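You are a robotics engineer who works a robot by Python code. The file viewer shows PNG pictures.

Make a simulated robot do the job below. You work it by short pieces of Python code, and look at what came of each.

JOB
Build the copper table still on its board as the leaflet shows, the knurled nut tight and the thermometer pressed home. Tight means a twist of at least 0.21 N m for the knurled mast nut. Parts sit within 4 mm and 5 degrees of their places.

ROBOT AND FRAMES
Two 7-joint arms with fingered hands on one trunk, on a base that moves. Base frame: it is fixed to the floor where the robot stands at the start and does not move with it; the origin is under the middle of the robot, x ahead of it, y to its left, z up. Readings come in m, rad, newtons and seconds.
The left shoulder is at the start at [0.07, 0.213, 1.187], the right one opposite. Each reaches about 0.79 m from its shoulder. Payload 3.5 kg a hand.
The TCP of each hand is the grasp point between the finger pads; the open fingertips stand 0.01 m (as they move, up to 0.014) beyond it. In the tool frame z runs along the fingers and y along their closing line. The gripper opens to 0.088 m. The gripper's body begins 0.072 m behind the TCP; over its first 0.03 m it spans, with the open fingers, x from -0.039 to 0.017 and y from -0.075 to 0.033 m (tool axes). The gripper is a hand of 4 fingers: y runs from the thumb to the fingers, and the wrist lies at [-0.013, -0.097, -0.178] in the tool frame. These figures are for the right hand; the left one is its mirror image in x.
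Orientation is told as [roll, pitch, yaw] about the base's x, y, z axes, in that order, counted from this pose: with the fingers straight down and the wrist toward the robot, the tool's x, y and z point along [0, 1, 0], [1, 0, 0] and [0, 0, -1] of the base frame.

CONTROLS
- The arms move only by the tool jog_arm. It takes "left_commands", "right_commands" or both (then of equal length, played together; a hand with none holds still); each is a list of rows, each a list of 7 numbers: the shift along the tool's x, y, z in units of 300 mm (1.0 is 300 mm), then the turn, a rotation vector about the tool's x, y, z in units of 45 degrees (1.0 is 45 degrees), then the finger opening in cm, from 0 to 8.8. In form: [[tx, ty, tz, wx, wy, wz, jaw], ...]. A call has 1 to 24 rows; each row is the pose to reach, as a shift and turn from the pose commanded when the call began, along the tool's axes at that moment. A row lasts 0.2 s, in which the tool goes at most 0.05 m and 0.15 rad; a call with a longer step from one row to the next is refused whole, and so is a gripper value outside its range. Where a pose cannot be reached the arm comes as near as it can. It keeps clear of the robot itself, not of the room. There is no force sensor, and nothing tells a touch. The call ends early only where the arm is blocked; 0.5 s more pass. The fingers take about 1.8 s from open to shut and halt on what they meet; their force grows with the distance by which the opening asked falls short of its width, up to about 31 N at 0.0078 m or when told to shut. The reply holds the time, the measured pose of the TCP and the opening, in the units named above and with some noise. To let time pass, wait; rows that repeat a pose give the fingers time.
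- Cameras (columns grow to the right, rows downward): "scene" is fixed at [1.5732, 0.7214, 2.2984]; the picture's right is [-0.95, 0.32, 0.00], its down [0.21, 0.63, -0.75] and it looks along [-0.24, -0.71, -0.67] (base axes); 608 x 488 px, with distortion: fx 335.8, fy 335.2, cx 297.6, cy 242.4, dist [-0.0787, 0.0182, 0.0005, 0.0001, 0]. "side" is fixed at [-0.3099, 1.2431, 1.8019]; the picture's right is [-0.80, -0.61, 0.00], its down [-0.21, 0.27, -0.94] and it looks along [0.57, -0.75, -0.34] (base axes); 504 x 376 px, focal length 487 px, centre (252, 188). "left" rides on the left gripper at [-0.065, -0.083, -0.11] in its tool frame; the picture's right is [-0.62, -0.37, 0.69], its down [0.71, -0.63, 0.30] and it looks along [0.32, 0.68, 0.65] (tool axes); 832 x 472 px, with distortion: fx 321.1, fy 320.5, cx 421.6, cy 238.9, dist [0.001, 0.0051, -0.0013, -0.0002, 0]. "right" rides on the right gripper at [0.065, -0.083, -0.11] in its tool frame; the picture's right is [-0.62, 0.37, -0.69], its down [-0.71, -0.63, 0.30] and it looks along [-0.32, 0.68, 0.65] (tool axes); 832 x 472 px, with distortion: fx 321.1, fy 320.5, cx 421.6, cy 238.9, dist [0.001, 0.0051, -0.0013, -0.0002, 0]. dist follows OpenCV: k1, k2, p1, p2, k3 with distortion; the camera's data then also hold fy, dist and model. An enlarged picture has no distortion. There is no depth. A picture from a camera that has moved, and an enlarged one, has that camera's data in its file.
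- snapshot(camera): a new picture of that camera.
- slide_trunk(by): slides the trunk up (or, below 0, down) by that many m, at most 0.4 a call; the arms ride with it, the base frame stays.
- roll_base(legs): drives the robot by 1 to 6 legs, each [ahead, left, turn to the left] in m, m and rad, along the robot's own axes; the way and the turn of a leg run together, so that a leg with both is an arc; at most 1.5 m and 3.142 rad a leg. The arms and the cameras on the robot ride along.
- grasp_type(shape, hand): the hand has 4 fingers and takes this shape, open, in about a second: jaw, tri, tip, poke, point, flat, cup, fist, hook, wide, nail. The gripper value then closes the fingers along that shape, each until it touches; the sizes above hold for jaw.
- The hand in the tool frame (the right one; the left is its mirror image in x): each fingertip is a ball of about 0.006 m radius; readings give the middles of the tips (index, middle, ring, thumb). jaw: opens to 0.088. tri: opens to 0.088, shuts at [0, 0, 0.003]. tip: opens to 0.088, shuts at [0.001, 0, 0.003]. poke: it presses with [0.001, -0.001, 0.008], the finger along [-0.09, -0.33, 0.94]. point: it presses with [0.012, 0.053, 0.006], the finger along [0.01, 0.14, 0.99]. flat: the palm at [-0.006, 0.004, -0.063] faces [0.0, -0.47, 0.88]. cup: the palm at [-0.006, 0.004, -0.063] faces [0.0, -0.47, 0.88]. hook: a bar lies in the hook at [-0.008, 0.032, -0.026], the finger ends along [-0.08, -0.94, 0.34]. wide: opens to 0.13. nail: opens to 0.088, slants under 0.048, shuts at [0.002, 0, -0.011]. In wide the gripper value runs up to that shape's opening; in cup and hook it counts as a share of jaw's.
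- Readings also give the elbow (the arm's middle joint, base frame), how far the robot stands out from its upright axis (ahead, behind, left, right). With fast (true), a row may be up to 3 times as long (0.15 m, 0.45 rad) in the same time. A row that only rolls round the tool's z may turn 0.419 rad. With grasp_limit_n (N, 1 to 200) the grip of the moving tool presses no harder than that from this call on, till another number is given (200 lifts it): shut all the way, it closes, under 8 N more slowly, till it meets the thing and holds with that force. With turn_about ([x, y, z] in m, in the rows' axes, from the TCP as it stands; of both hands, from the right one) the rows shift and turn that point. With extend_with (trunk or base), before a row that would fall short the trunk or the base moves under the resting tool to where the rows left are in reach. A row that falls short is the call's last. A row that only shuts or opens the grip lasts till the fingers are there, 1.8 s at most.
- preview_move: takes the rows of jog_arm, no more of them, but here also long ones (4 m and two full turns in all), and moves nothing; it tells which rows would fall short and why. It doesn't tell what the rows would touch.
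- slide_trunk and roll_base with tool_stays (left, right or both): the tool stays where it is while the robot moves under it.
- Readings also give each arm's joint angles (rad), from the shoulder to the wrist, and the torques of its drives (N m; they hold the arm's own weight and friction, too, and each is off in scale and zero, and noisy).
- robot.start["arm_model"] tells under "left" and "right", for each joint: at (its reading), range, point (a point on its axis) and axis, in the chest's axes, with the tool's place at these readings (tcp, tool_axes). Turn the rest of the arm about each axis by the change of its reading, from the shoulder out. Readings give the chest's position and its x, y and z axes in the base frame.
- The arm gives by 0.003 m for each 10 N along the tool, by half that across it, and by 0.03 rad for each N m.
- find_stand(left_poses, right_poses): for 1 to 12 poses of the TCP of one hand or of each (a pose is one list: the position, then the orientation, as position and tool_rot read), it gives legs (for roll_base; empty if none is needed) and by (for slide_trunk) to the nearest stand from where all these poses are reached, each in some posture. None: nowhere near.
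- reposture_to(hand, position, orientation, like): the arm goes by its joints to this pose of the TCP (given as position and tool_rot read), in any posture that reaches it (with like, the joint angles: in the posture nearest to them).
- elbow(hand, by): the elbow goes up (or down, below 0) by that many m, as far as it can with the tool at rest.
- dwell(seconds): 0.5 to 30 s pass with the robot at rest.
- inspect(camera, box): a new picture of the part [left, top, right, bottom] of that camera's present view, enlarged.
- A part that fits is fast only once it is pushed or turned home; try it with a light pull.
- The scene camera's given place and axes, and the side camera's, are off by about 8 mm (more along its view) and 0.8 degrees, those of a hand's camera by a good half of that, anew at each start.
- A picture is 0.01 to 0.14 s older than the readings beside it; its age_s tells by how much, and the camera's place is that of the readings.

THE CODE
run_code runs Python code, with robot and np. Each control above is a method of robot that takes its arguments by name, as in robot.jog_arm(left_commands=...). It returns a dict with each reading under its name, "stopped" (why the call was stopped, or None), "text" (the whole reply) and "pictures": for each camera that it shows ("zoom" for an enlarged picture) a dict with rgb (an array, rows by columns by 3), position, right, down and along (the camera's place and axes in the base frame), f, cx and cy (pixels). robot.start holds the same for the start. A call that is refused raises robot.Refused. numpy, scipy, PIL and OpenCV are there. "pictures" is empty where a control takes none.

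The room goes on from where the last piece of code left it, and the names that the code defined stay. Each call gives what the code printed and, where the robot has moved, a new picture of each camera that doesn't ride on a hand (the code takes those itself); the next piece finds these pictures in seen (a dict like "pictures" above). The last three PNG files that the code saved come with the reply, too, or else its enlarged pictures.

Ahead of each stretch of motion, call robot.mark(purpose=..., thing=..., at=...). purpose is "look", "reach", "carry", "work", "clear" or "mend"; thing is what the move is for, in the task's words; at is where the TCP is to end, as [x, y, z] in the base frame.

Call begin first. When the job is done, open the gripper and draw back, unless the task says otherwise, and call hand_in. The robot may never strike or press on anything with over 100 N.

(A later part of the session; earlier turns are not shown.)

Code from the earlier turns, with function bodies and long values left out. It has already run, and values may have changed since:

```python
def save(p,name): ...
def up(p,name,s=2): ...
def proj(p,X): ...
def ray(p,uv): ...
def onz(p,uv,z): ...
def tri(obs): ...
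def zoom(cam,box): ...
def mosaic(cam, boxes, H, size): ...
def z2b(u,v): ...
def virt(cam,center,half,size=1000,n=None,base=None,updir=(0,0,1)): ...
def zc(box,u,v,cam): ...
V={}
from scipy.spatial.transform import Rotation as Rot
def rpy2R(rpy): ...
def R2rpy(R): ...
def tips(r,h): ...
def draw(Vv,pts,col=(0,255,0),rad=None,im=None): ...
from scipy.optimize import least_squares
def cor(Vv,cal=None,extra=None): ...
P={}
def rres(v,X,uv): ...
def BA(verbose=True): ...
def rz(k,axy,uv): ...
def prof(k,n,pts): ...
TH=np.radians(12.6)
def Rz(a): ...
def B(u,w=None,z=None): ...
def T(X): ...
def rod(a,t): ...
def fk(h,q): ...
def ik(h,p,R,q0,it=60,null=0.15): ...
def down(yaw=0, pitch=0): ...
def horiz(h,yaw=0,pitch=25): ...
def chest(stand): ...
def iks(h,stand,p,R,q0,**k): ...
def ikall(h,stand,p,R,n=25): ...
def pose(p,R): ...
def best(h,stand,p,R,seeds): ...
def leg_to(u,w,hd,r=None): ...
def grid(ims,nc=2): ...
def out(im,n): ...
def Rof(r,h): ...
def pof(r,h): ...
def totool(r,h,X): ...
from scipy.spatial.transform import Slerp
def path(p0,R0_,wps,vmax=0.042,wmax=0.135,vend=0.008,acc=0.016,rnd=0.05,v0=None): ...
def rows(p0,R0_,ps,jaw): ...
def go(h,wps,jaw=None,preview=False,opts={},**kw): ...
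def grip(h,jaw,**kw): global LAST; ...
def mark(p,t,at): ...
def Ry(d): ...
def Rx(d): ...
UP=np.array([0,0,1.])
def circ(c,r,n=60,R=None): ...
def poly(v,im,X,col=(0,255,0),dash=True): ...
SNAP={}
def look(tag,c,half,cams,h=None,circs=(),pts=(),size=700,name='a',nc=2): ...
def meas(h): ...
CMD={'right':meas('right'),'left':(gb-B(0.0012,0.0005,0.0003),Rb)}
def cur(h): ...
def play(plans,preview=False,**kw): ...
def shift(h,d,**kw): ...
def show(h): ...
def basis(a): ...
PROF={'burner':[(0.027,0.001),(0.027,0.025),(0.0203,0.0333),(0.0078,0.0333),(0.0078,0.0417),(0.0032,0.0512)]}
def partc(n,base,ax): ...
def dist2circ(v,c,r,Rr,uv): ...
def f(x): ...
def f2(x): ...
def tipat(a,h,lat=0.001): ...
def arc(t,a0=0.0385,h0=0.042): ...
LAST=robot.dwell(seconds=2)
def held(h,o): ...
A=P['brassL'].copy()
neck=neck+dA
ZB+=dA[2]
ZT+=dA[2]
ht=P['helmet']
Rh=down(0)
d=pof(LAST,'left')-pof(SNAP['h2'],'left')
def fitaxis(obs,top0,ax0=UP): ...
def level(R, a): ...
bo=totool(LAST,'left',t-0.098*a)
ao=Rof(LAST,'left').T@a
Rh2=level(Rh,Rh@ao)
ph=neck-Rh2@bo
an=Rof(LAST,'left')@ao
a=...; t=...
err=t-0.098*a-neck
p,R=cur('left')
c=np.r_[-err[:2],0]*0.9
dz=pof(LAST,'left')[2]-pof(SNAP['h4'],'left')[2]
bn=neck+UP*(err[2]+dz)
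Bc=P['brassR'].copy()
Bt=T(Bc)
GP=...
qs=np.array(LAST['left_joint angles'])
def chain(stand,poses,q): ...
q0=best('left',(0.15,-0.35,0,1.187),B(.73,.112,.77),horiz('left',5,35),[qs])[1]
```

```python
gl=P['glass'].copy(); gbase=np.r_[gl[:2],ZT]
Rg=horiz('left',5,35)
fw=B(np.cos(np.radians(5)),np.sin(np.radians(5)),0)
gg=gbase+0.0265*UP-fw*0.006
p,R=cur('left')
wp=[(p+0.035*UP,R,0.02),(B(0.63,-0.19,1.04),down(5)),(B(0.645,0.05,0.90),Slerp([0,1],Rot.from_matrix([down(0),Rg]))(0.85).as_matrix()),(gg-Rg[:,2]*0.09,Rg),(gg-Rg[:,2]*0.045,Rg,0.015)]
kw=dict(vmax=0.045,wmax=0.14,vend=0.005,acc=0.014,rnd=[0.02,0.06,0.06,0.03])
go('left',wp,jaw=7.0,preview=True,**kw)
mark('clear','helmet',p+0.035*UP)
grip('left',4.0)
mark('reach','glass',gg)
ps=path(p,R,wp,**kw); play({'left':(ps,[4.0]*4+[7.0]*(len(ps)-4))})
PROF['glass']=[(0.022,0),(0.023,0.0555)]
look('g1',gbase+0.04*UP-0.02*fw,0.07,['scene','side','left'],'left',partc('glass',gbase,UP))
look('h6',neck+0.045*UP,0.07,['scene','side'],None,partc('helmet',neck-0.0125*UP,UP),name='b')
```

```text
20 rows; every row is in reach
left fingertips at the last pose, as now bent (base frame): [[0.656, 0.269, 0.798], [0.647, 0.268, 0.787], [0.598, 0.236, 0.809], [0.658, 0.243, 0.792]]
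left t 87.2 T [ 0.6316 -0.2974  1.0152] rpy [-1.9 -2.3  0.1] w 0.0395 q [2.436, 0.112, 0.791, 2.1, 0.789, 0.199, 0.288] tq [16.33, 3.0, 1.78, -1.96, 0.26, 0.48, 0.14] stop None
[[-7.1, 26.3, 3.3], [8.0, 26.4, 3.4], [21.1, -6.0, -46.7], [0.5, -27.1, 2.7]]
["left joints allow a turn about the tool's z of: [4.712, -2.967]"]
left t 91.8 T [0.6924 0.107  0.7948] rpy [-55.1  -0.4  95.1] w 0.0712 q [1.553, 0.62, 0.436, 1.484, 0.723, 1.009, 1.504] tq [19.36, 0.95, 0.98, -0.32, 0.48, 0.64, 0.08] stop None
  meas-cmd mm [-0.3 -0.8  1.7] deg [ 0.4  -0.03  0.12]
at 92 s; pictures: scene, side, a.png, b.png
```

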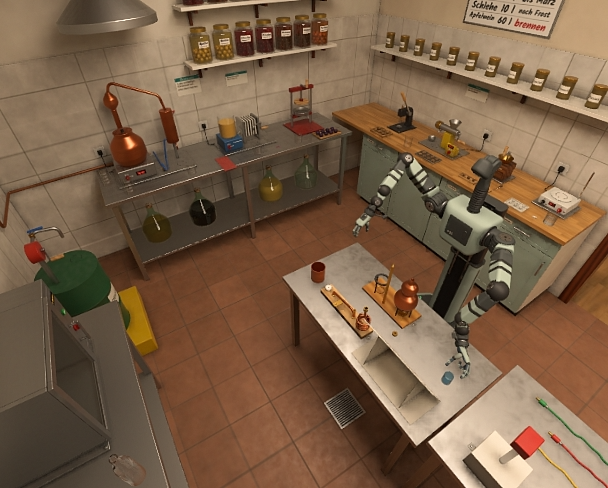

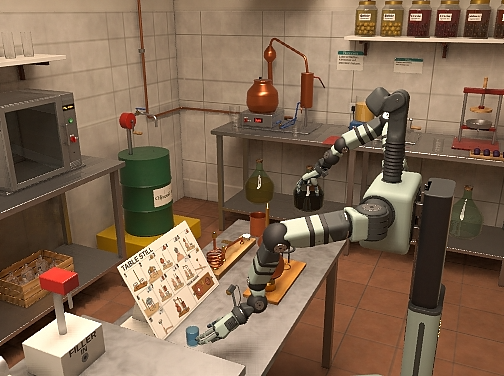

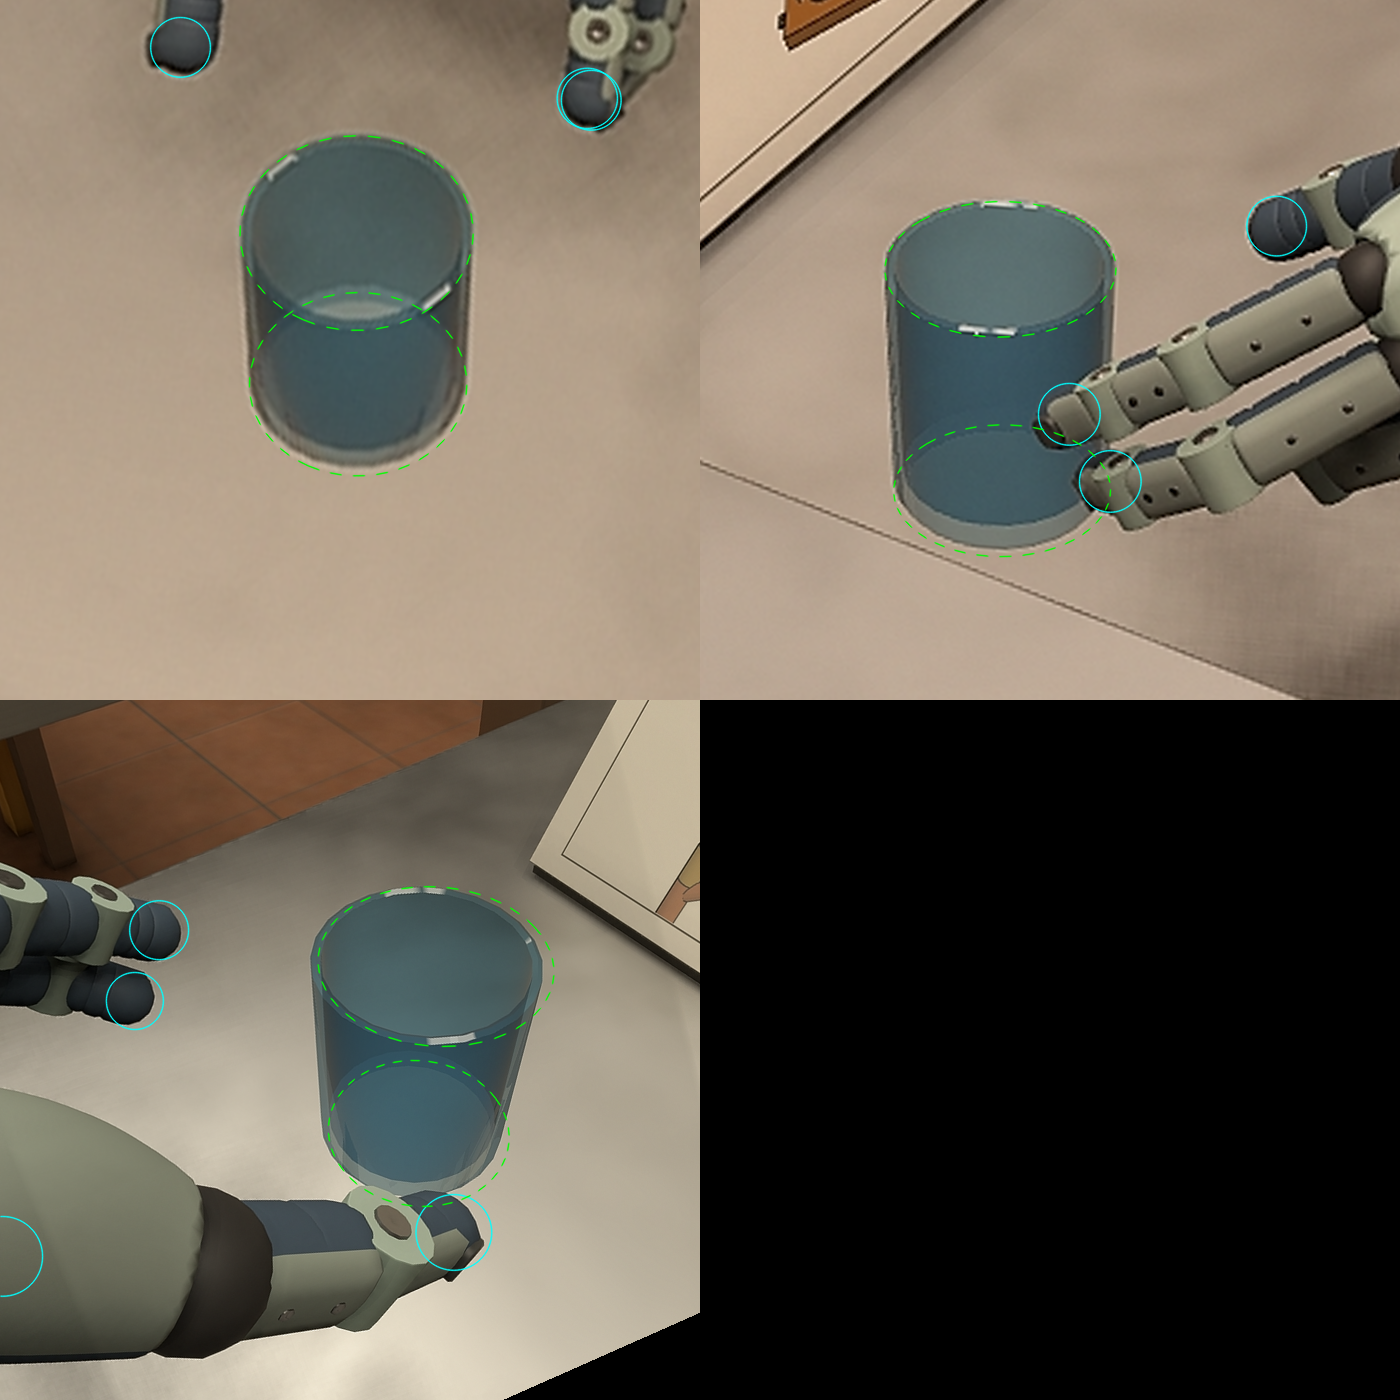

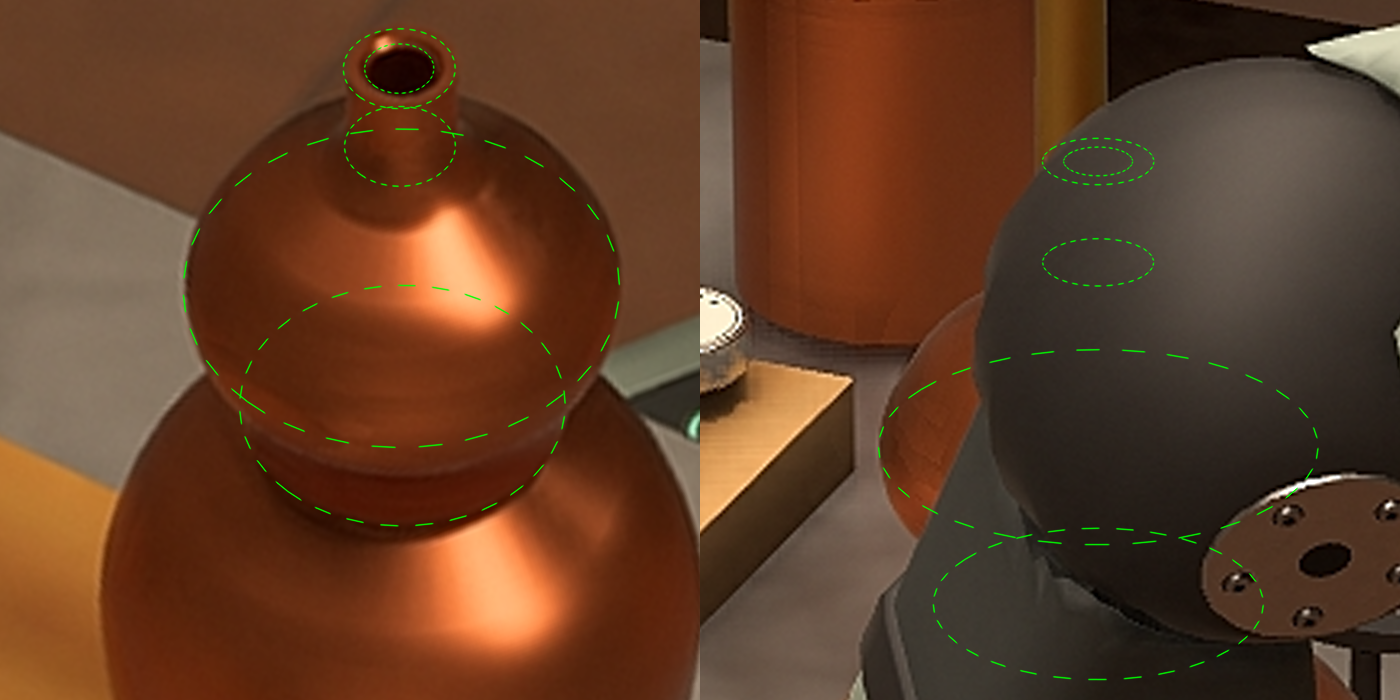

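```python
gg=gbase+0.027*UP-fw*0.007+B(0,0.0005,0)
mark('reach','glass',gg)
go('left',[(gg,Rg)],jaw=5.8,vmax=0.014,vend=0.003,acc=0.005)
print(LAST['left_fingertips'])
look('g2',gbase+0.03*UP-0.01*fw,0.06,['scene','side','left'],'left',partc('glass',gbase,UP))
```

```text
["left joints allow a turn about the tool's z of: [4.538, -3.665]"]
left t 93.2 T [0.7273 0.1121 0.7682] rpy [-55.1  -0.4  95.1] w 0.0596 q [1.438, 0.529, 0.445, 1.225, 0.623, 0.873, 1.433] tq [19.26, 0.83, 1.15, -1.5, 0.23, 0.59, 0.08] stop None
  meas-cmd mm [-1.2  0.6  0.5] deg [ 0.4  -0.03  0.12]
[[-0.0068, 0.035, 0.0031], [0.0077, 0.0359, 0.0028], [0.0211, -0.006, -0.0467], [0.0001, -0.0355, 0.0035]]
at 93 s; pictures: scene, side, a.png
```

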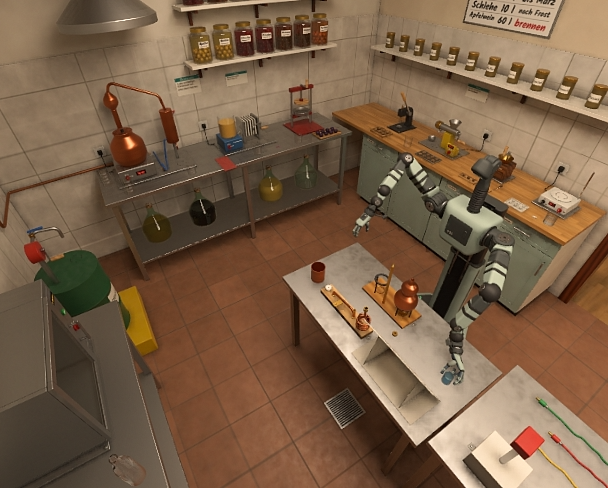

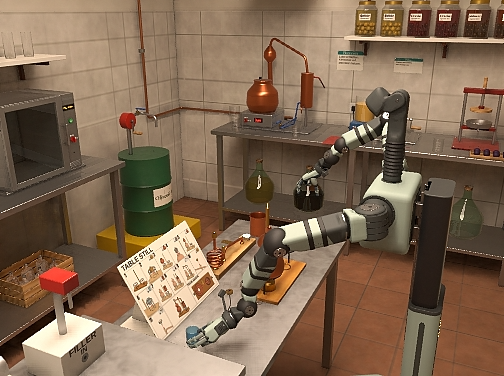

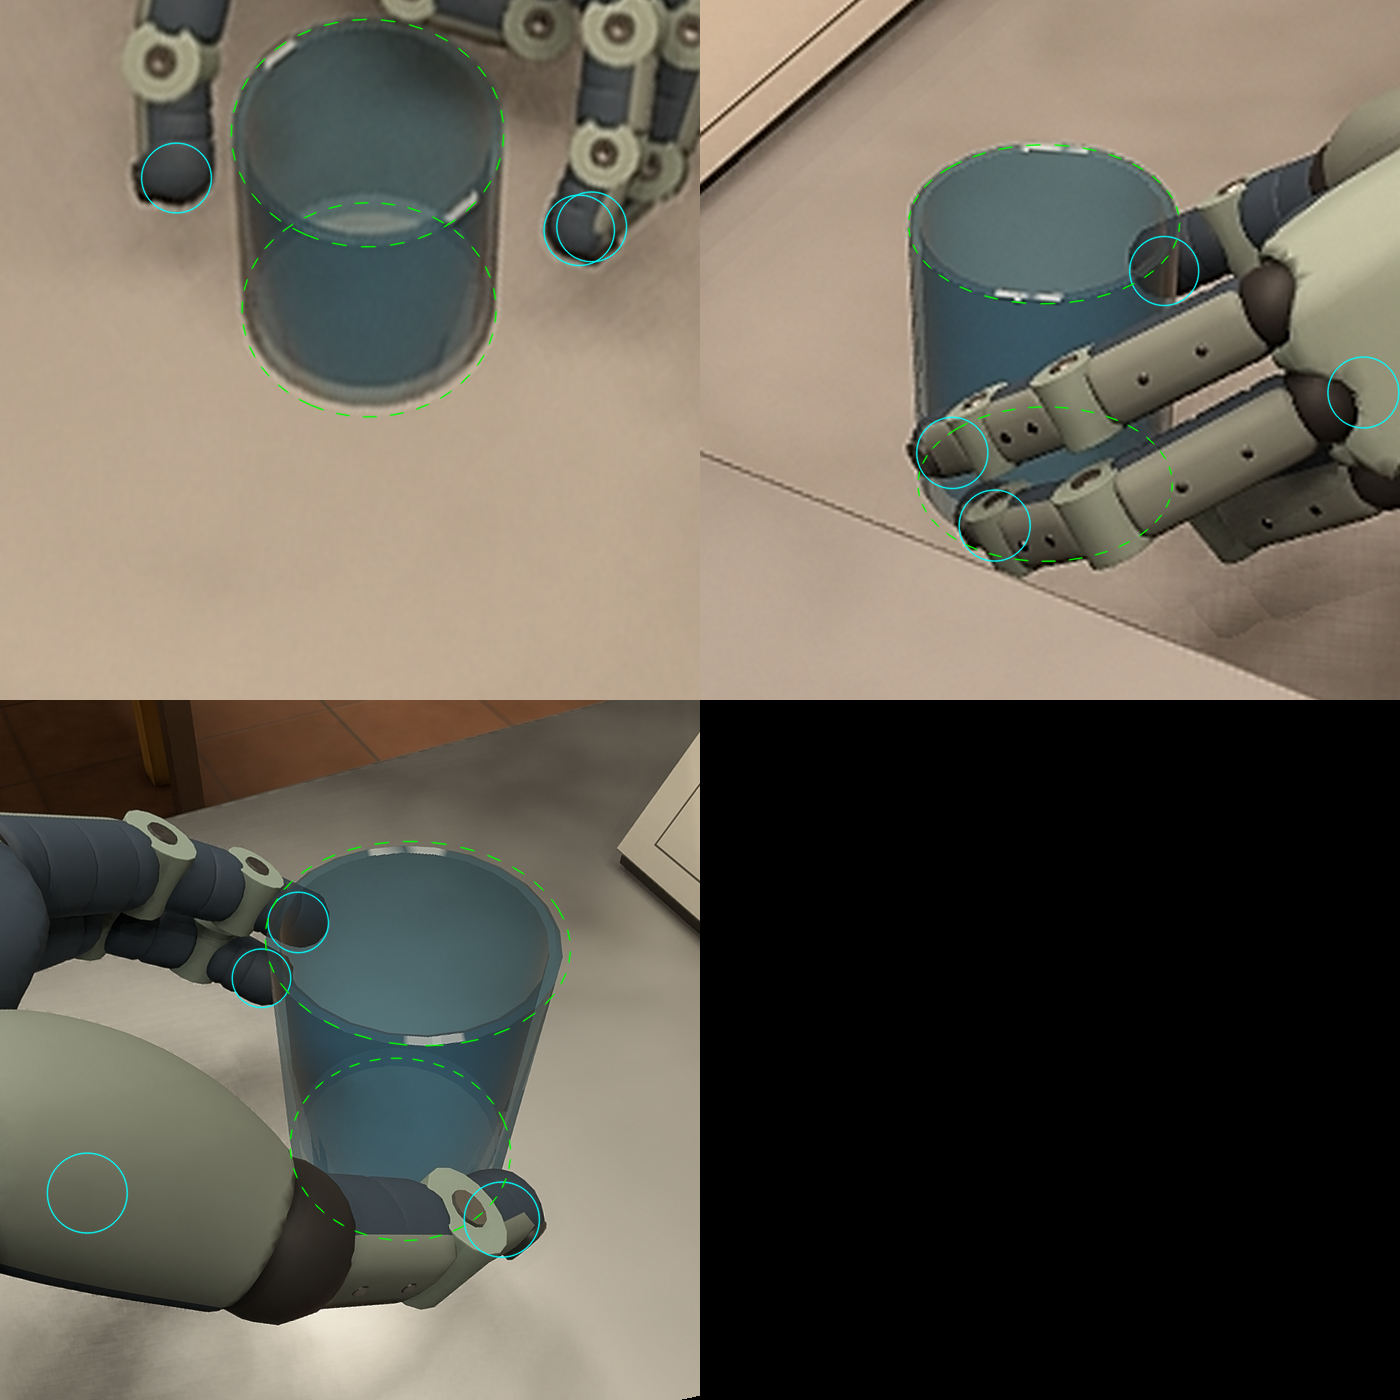

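```python
shift('left',fw*0.0017,vmax=0.003,vend=0.002,acc=0.003)
grip('left',0,grasp_limit_n=8); SNAP['g3']=LAST
mark('carry','glass',Bc+0.027*UP)
shift('left',0.006*UP,vmax=0.003,vend=0.002,acc=0.002)
print(LAST['left_fingertips'])
d=pof(LAST,'left')-pof(SNAP['g3'],'left')
look('g4',gbase+0.03*UP-0.01*fw,0.06,['scene','side','left'],'left',partc('glass',gbase+d,UP))
```

```text
["left joints allow a turn about the tool's z of: [4.538, -3.665]"]
left t 93.6 T [0.729  0.113  0.7684] rpy [-55.1  -0.4  95.1] w 0.0596 q [1.436, 0.527, 0.445, 1.218, 0.62, 0.867, 1.431] tq [19.56, 0.93, 0.87, -1.18, 0.26, 0.59, 0.06] stop None
  meas-cmd mm [-1.1  1.4  0.7] deg [ 0.4  -0.03  0.12]
left t 95.1 T [0.7288 0.1131 0.7685] rpy [-55.1  -0.4  95.1] w 0.0369 q [1.436, 0.527, 0.445, 1.218, 0.62, 0.867, 1.431] tq [19.71, 1.17, 0.78, -1.24, 0.36, 0.58, 0.13] stop None
[[-7.2, 22.6, 3.6], [7.9, 20.9, 3.5], [21.1, -6.0, -46.7], [0.4, -30.2, 3.6]]
["left joints allow a turn about the tool's z of: [4.538, -3.665]"]
left t 96.2 T [0.7295 0.1128 0.7763] rpy [-55.1  -0.4  95.1] w 0.0349 q [1.461, 0.538, 0.442, 1.244, 0.628, 0.873, 1.429] tq [20.4, 1.78, 0.77, -1.19, 0.31, 0.7, 0.09] stop None
  meas-cmd mm [-0.7  1.2  2.6] deg [ 0.4  -0.03  0.12]
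[[-0.0066, 0.0216, 0.0043], [0.0076, 0.0214, 0.0025], [0.0208, -0.0059, -0.0537], [-0.0003, -0.0276, 0.0028]]
at 96 s; pictures: scene, side, a.png
```

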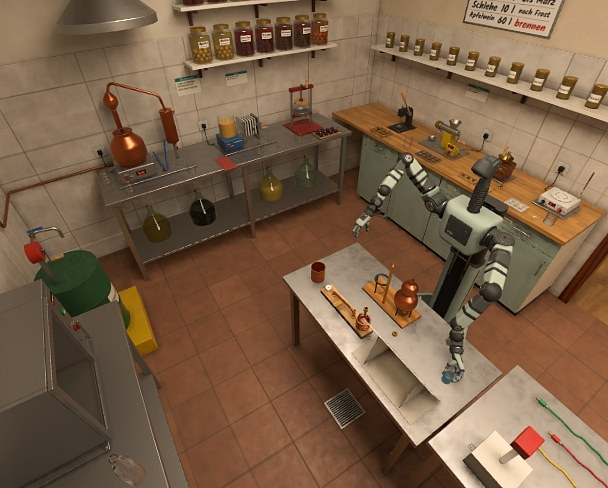

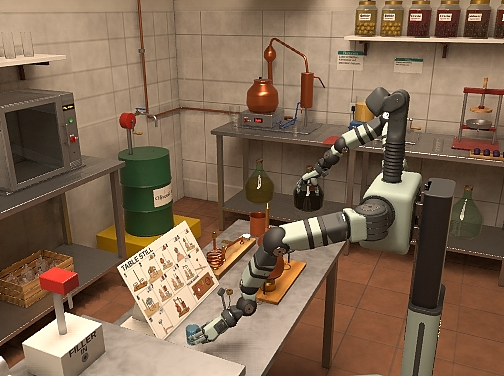

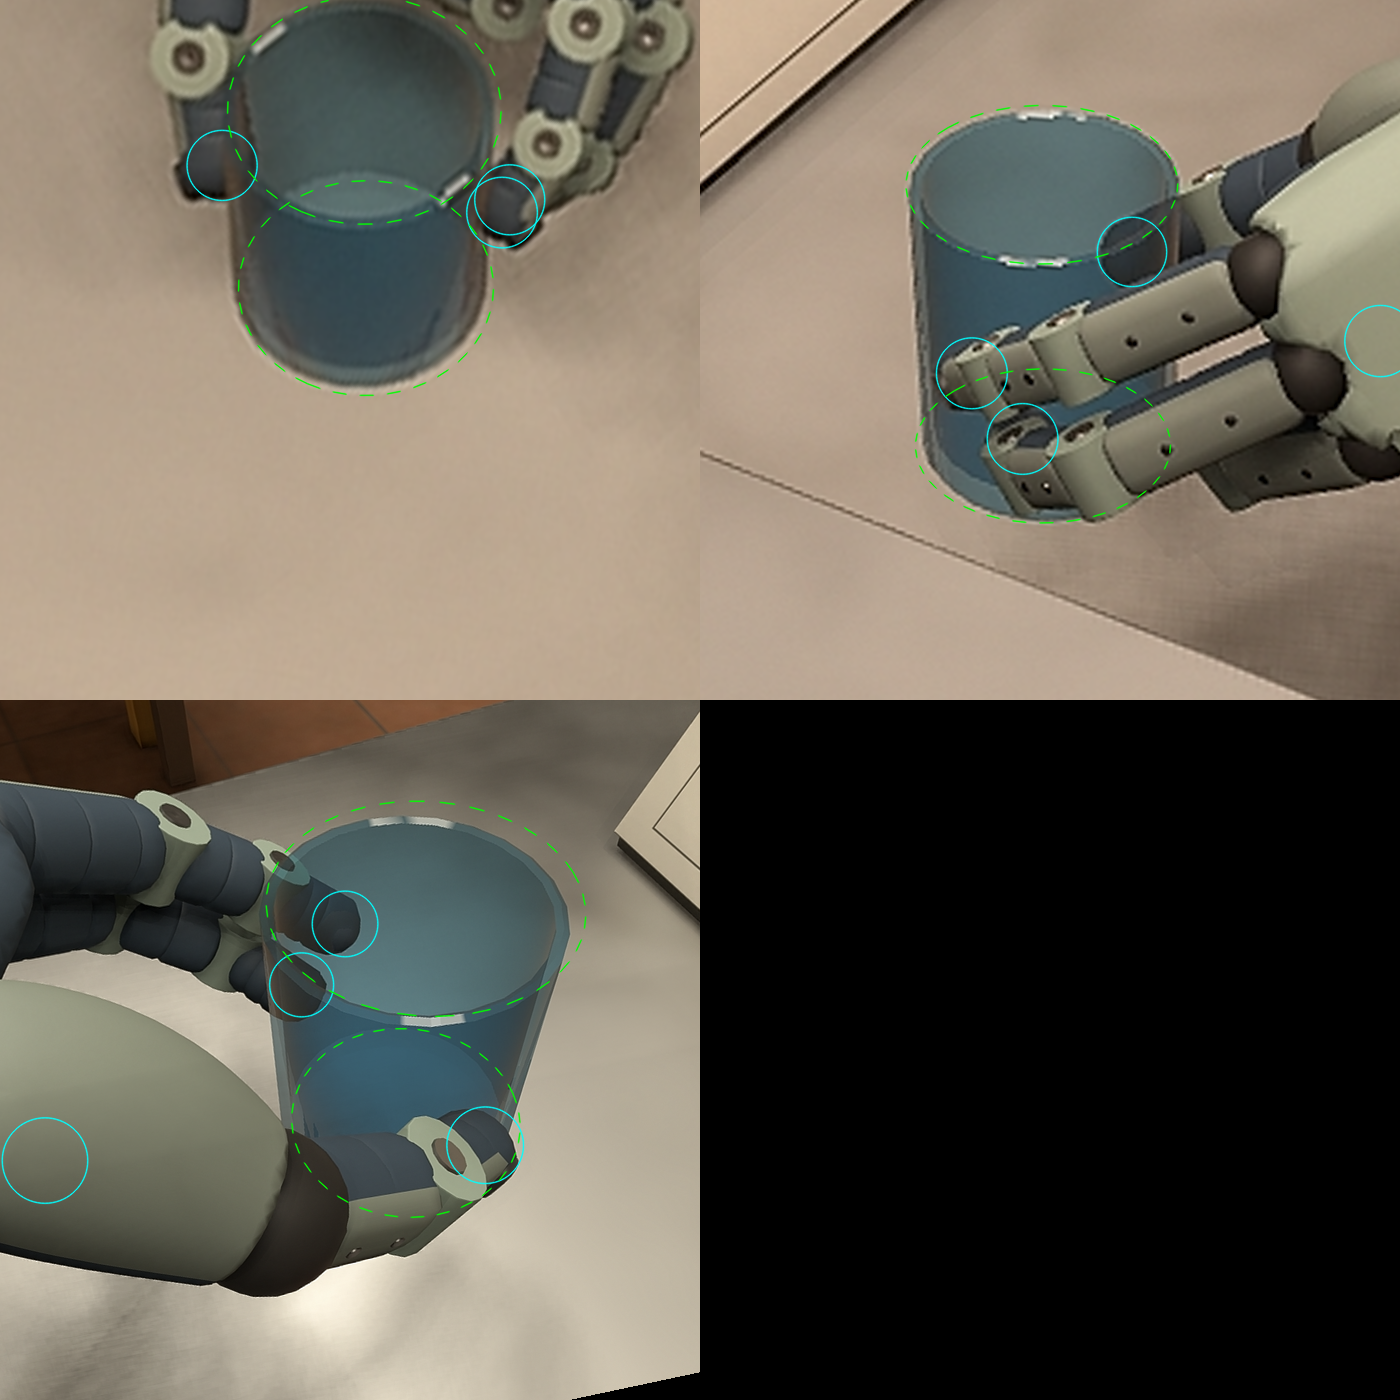

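```python
LAST=robot.dwell(seconds=2); show('left'); print(LAST['left_fingertips'])
look('g5',gbase+0.03*UP-0.01*fw,0.06,['scene','side','left'],'left',partc('glass',gbase+d,UP))
```

```text
left t 98.2 T [0.7295 0.1128 0.7762] rpy [-55.1  -0.4  95.1] w 0.0346 q [1.461, 0.538, 0.442, 1.244, 0.628, 0.873, 1.429] tq [20.2, 1.24, 1.1, -1.61, 0.38, 0.69, 0.1] stop None
[[-0.0066, 0.0216, 0.0043], [0.0076, 0.0214, 0.0025], [0.0225, -0.0037, -0.0548], [-0.0003, -0.0276, 0.0028]]
at 98 s; pictures: scene, side, a.png
```

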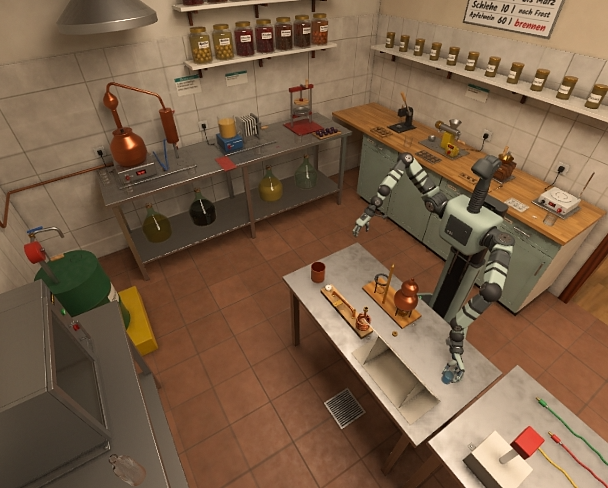

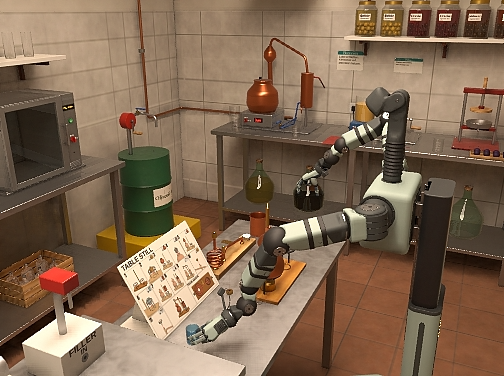

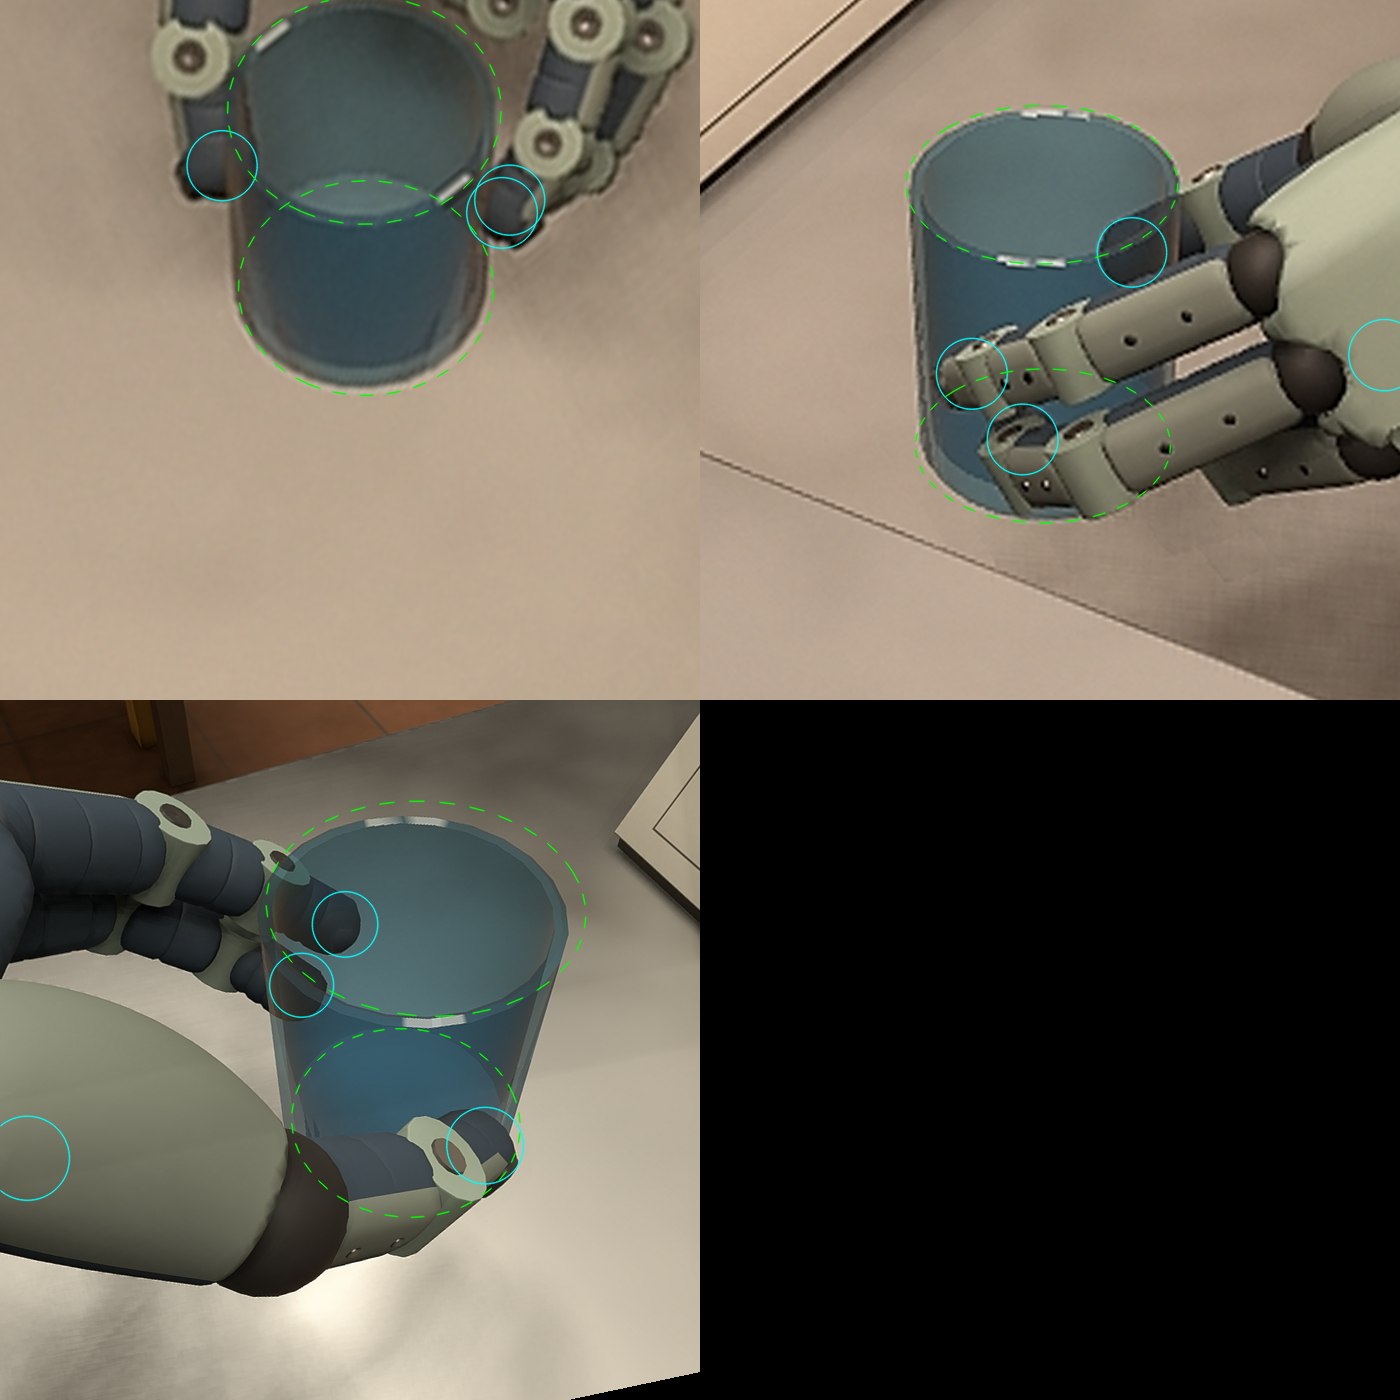

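```python
def body(fn,**kw):
    global LAST
    old={h:meas(h) for h in CMD}
    LAST=fn(**kw)
    for h in CMD:
        p,R=meas(h); dR=R@old[h][1].T; yaw=Rot.from_matrix(dR).as_rotvec()[2]; dR=Rz(yaw)
        CMD[h]=(p+dR@(CMD[h][0]-old[h][0]),dR@CMD[h][1]); show(h)
    x,y,th=LAST['robot x, y, heading']; print('stand',T([x,y,0]).round(3),np.degrees(th-TH).round(1),'chest',LAST['chest position'],LAST['trunk travel left (down, up)'])
print(LAST['chest position'])
mark('carry','glass',Bc+0.027*UP)
body(robot.slide_trunk,by=0.07)
body(robot.roll_base,legs=[leg_to(0.11,-0.62,10)])
print(LAST['left_fingertips'])
go_=totool(SNAP['g4'],'left',gbase+d+B(-0.0005,-0.001,0))
gn=held('left',go_)
look('g6',gn+0.03*UP,0.06,['scene','side','left'],'left',partc('glass',gn,UP))
```

```text
[0.2244, -0.3072, 1.186]
right t 99.6 T [ 0.6187 -0.7214  1.0896] rpy [-0.2  0.   0.1] w 0.0745 q [2.92, 0.836, -0.096, 2.084, 0.412, 0.021, -0.749] tq [8.64, -10.11, 4.89, -2.74, -0.58, 0.2, 0.0] stop None
left t 99.6 T [0.7309 0.1114 0.8439] rpy [-55.1  -0.4  95. ] w 0.0346 q [1.456, 0.529, 0.436, 1.237, 0.63, 0.869, 1.44] tq [20.93, 1.76, 0.79, -1.12, 0.43, 0.73, 0.16] stop None
stand [ 0.145 -0.348  0.   ] -0.2 chest [0.2245, -0.3073, 1.257] [-0.82, 0.02]
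right t 102.1 T [ 0.642  -0.9051  1.0913] rpy [ 0.1 -0.1 10.3] w 0.0745 q [2.922, 0.836, -0.098, 2.086, 0.414, 0.021, -0.749] tq [7.98, -9.56, 5.35, -3.28, -0.69, 0.24, -0.07] stop None
left t 102.1 T [ 0.6045 -0.0661  0.8464] rpy [-55.1  -0.2 105.1] w 0.0343 q [1.456, 0.529, 0.436, 1.237, 0.63, 0.867, 1.44] tq [19.67, 0.68, 0.98, -1.35, 0.34, 0.59, 0.09] stop None
stand [ 0.11  -0.622  0.   ] 10.3 chest [0.2503, -0.5818, 1.2576] [-0.82, 0.02]
[[-0.0066, 0.0216, 0.0043], [0.0076, 0.0214, 0.0025], [0.0225, -0.0037, -0.0548], [-0.0003, -0.0276, 0.0028]]
at 102 s; pictures: scene, side, a.png
```

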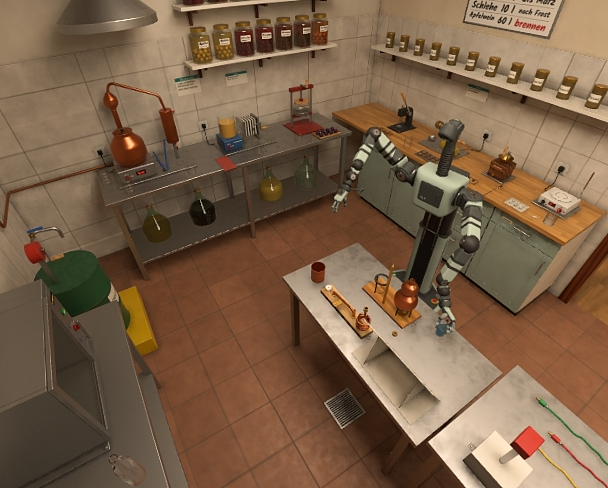

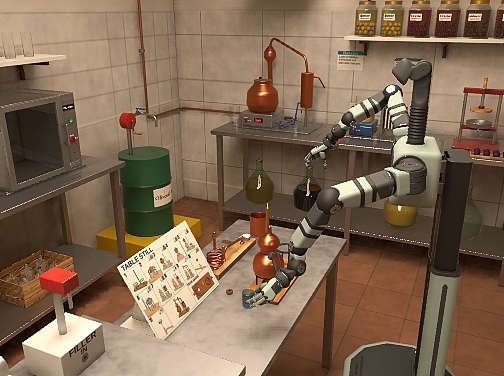

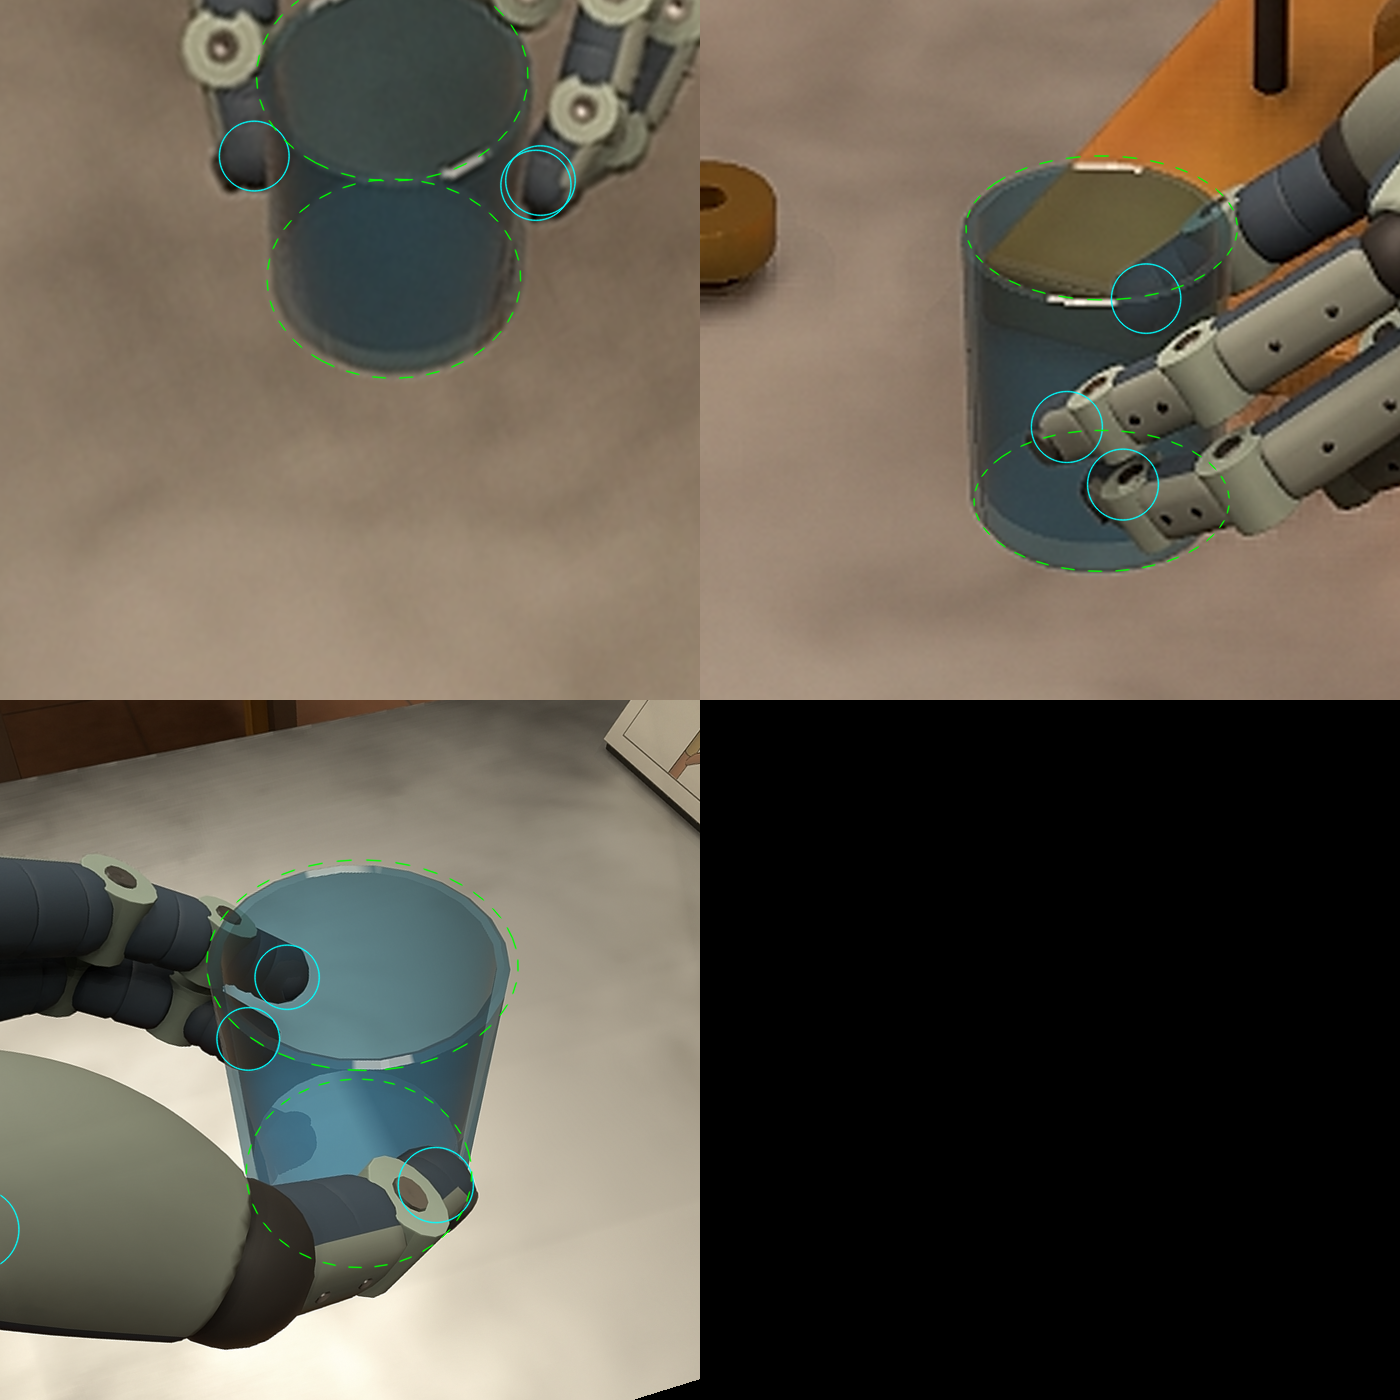

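```python
seatB=np.r_[Bc[:2],ZB]
Rgp=horiz('left',1,35)
pg=seatB-Rgp@go_; print(T(pg))
U=B(1,0,0); Wd=B(0,1,0)
wp=[(B(0.525,-0.16,0.84),horiz('left',-5,35)),(B(0.51,-0.31,0.82),horiz('left',-15,35)),(B(0.52,-0.45,0.797),horiz('left',-5,35)),(pg-0.07*U+0.007*UP,Rgp),(pg-0.03*U+0.007*UP,Rgp,0.014)]
kw=dict(vmax=0.032,vend=0.004,acc=0.008,rnd=[0.06,0.06,0.03,0.02])
r=go('left',wp,preview=True,**kw); print(r['text'])
ps=path(*cur('left'),wp,**kw)
cpos=np.array(LAST['chest position']); Rc=np.array(LAST['chest axes']).T
q=np.array(LAST['left_joint angles'])
for p,R in ps:
    q,e,m=ik('left',Rc.T@(p-cpos),Rc.T@R,q,it=10,null=0.05); pt=fk('left',q)[3]@Rc.T+cpos
    g=p+R@go_
    print(T(p).round(3),round(m,2),'elbow',T(pt[3]).round(2),'w5',T(pt[4]).round(2),'glass-boiler gap',round(np.linalg.norm((g-A)[:2])-0.086,3))
```

```text
[ 0.62754492 -0.47858274  0.78407769]
19 rows; every row is in reach
left fingertips at the last pose, as now bent (base frame): [[0.689, -0.311, 0.794], [0.68, -0.314, 0.782], [0.632, -0.352, 0.804], [0.696, -0.361, 0.789]]
every row is in reach
left fingertips at the last pose, as now bent (base frame): [[0.689, -0.311, 0.794], [0.68, -0.314, 0.782], [0.632, -0.352, 0.804], [0.696, -0.361, 0.789]]
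[ 0.6   -0.073  0.844] 0.86 elbow [ 0.37 -0.22  1.2 ] w5 [ 0.48 -0.22  1.  ] glass-boiler gap 0.138
[ 0.59  -0.085  0.843] 0.9 elbow [ 0.37 -0.22  1.21] w5 [ 0.46 -0.23  1.  ] glass-boiler gap 0.127
[ 0.574 -0.103  0.842] 0.93 elbow [ 0.37 -0.22  1.22] w5 [ 0.44 -0.23  1.  ] glass-boiler gap 0.112
[ 0.554 -0.127  0.841] 0.88 elbow [ 0.38 -0.22  1.22] w5 [ 0.42 -0.24  1.  ] glass-boiler gap 0.096
[ 0.538 -0.154  0.839] 0.78 elbow [ 0.39 -0.23  1.22] w5 [ 0.4  -0.25  1.  ] glass-boiler gap 0.08
[ 0.526 -0.184  0.836] 0.7 elbow [ 0.39 -0.24  1.22] w5 [ 0.39 -0.27  1.  ] glass-boiler gap 0.064
[ 0.52  -0.215  0.833] 0.63 elbow [ 0.39 -0.24  1.21] w5 [ 0.38 -0.29  0.99] glass-boiler gap 0.048
[ 0.516 -0.246  0.829] 0.57 elbow [ 0.39 -0.25  1.2 ] w5 [ 0.38 -0.31  0.99] glass-boiler gap 0.035
[ 0.514 -0.278  0.824] 0.51 elbow [ 0.39 -0.25  1.19] w5 [ 0.37 -0.33  0.98] glass-boiler gap 0.03
[ 0.513 -0.309  0.82 ] 0.45 elbow [ 0.38 -0.24  1.17] w5 [ 0.37 -0.36  0.98] glass-boiler gap 0.031
[ 0.513 -0.341  0.815] 0.39 elbow [ 0.37 -0.24  1.15] w5 [ 0.37 -0.38  0.97] glass-boiler gap 0.039
[ 0.514 -0.372  0.81 ] 0.33 elbow [ 0.36 -0.25  1.12] w5 [ 0.37 -0.41  0.96] glass-boiler gap 0.053
[ 0.517 -0.404  0.805] 0.27 elbow [ 0.35 -0.26  1.09] w5 [ 0.37 -0.44  0.95] glass-boiler gap 0.071
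[ 0.52  -0.435  0.799] 0.22 elbow [ 0.35 -0.29  1.07] w5 [ 0.38 -0.47  0.94] glass-boiler gap 0.093
[ 0.535 -0.462  0.795] 0.21 elbow [ 0.34 -0.32  1.05] w5 [ 0.39 -0.5   0.93] glass-boiler gap 0.106
[ 0.558 -0.475  0.792] 0.24 elbow [ 0.35 -0.34  1.05] w5 [ 0.41 -0.52  0.93] glass-boiler gap 0.109
[ 0.576 -0.479  0.791] 0.28 elbow [ 0.35 -0.35  1.05] w5 [ 0.43 -0.53  0.93] glass-boiler gap 0.106
[ 0.59  -0.479  0.791] 0.32 elbow [ 0.36 -0.36  1.05] w5 [ 0.44 -0.53  0.93] glass-boiler gap 0.103
[ 0.598 -0.479  0.791] 0.34 elbow [ 0.36 -0.36  1.06] w5 [ 0.45 -0.53  0.93] glass-boiler gap 0.101
at 102 s; pictures: scene, side
```

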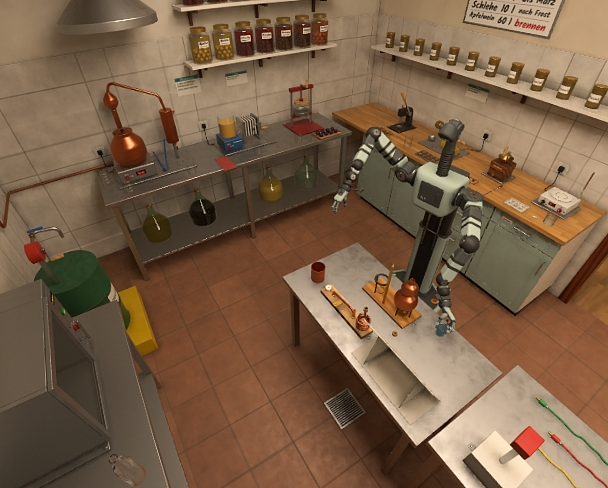

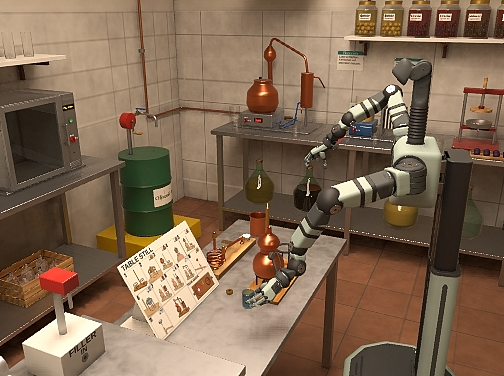

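```python
mark('carry','glass',pg)
go('left',wp,**kw)
gn=held('left',go_); print(T(gn-seatB)*1000)
look('g7',seatB+0.04*UP-0.015*U,0.075,['scene','side','left'],None,partc('glass',gn,UP)+[(Bc,0.0278)],size=800)
```

```text
["left joints allow a turn about the tool's z of: [2.094, -1.396]"]
left t 106.4 T [ 0.5979 -0.4753  0.7908] rpy [-54.9  -0.4  90.9] w 0.0343 q [0.846, 0.117, 1.278, 1.244, 0.311, 1.681, 0.553] tq [16.5, -1.84, 2.43, 2.18, -0.34, 0.6, 0.2] stop None
  meas-cmd mm [ 0.4  3.3 -0.3] deg [ 0.4   0.06 -0.12]
[-29.65959517   3.48522689   6.69449105]
at 106 s; pictures: scene, side, a.png
```

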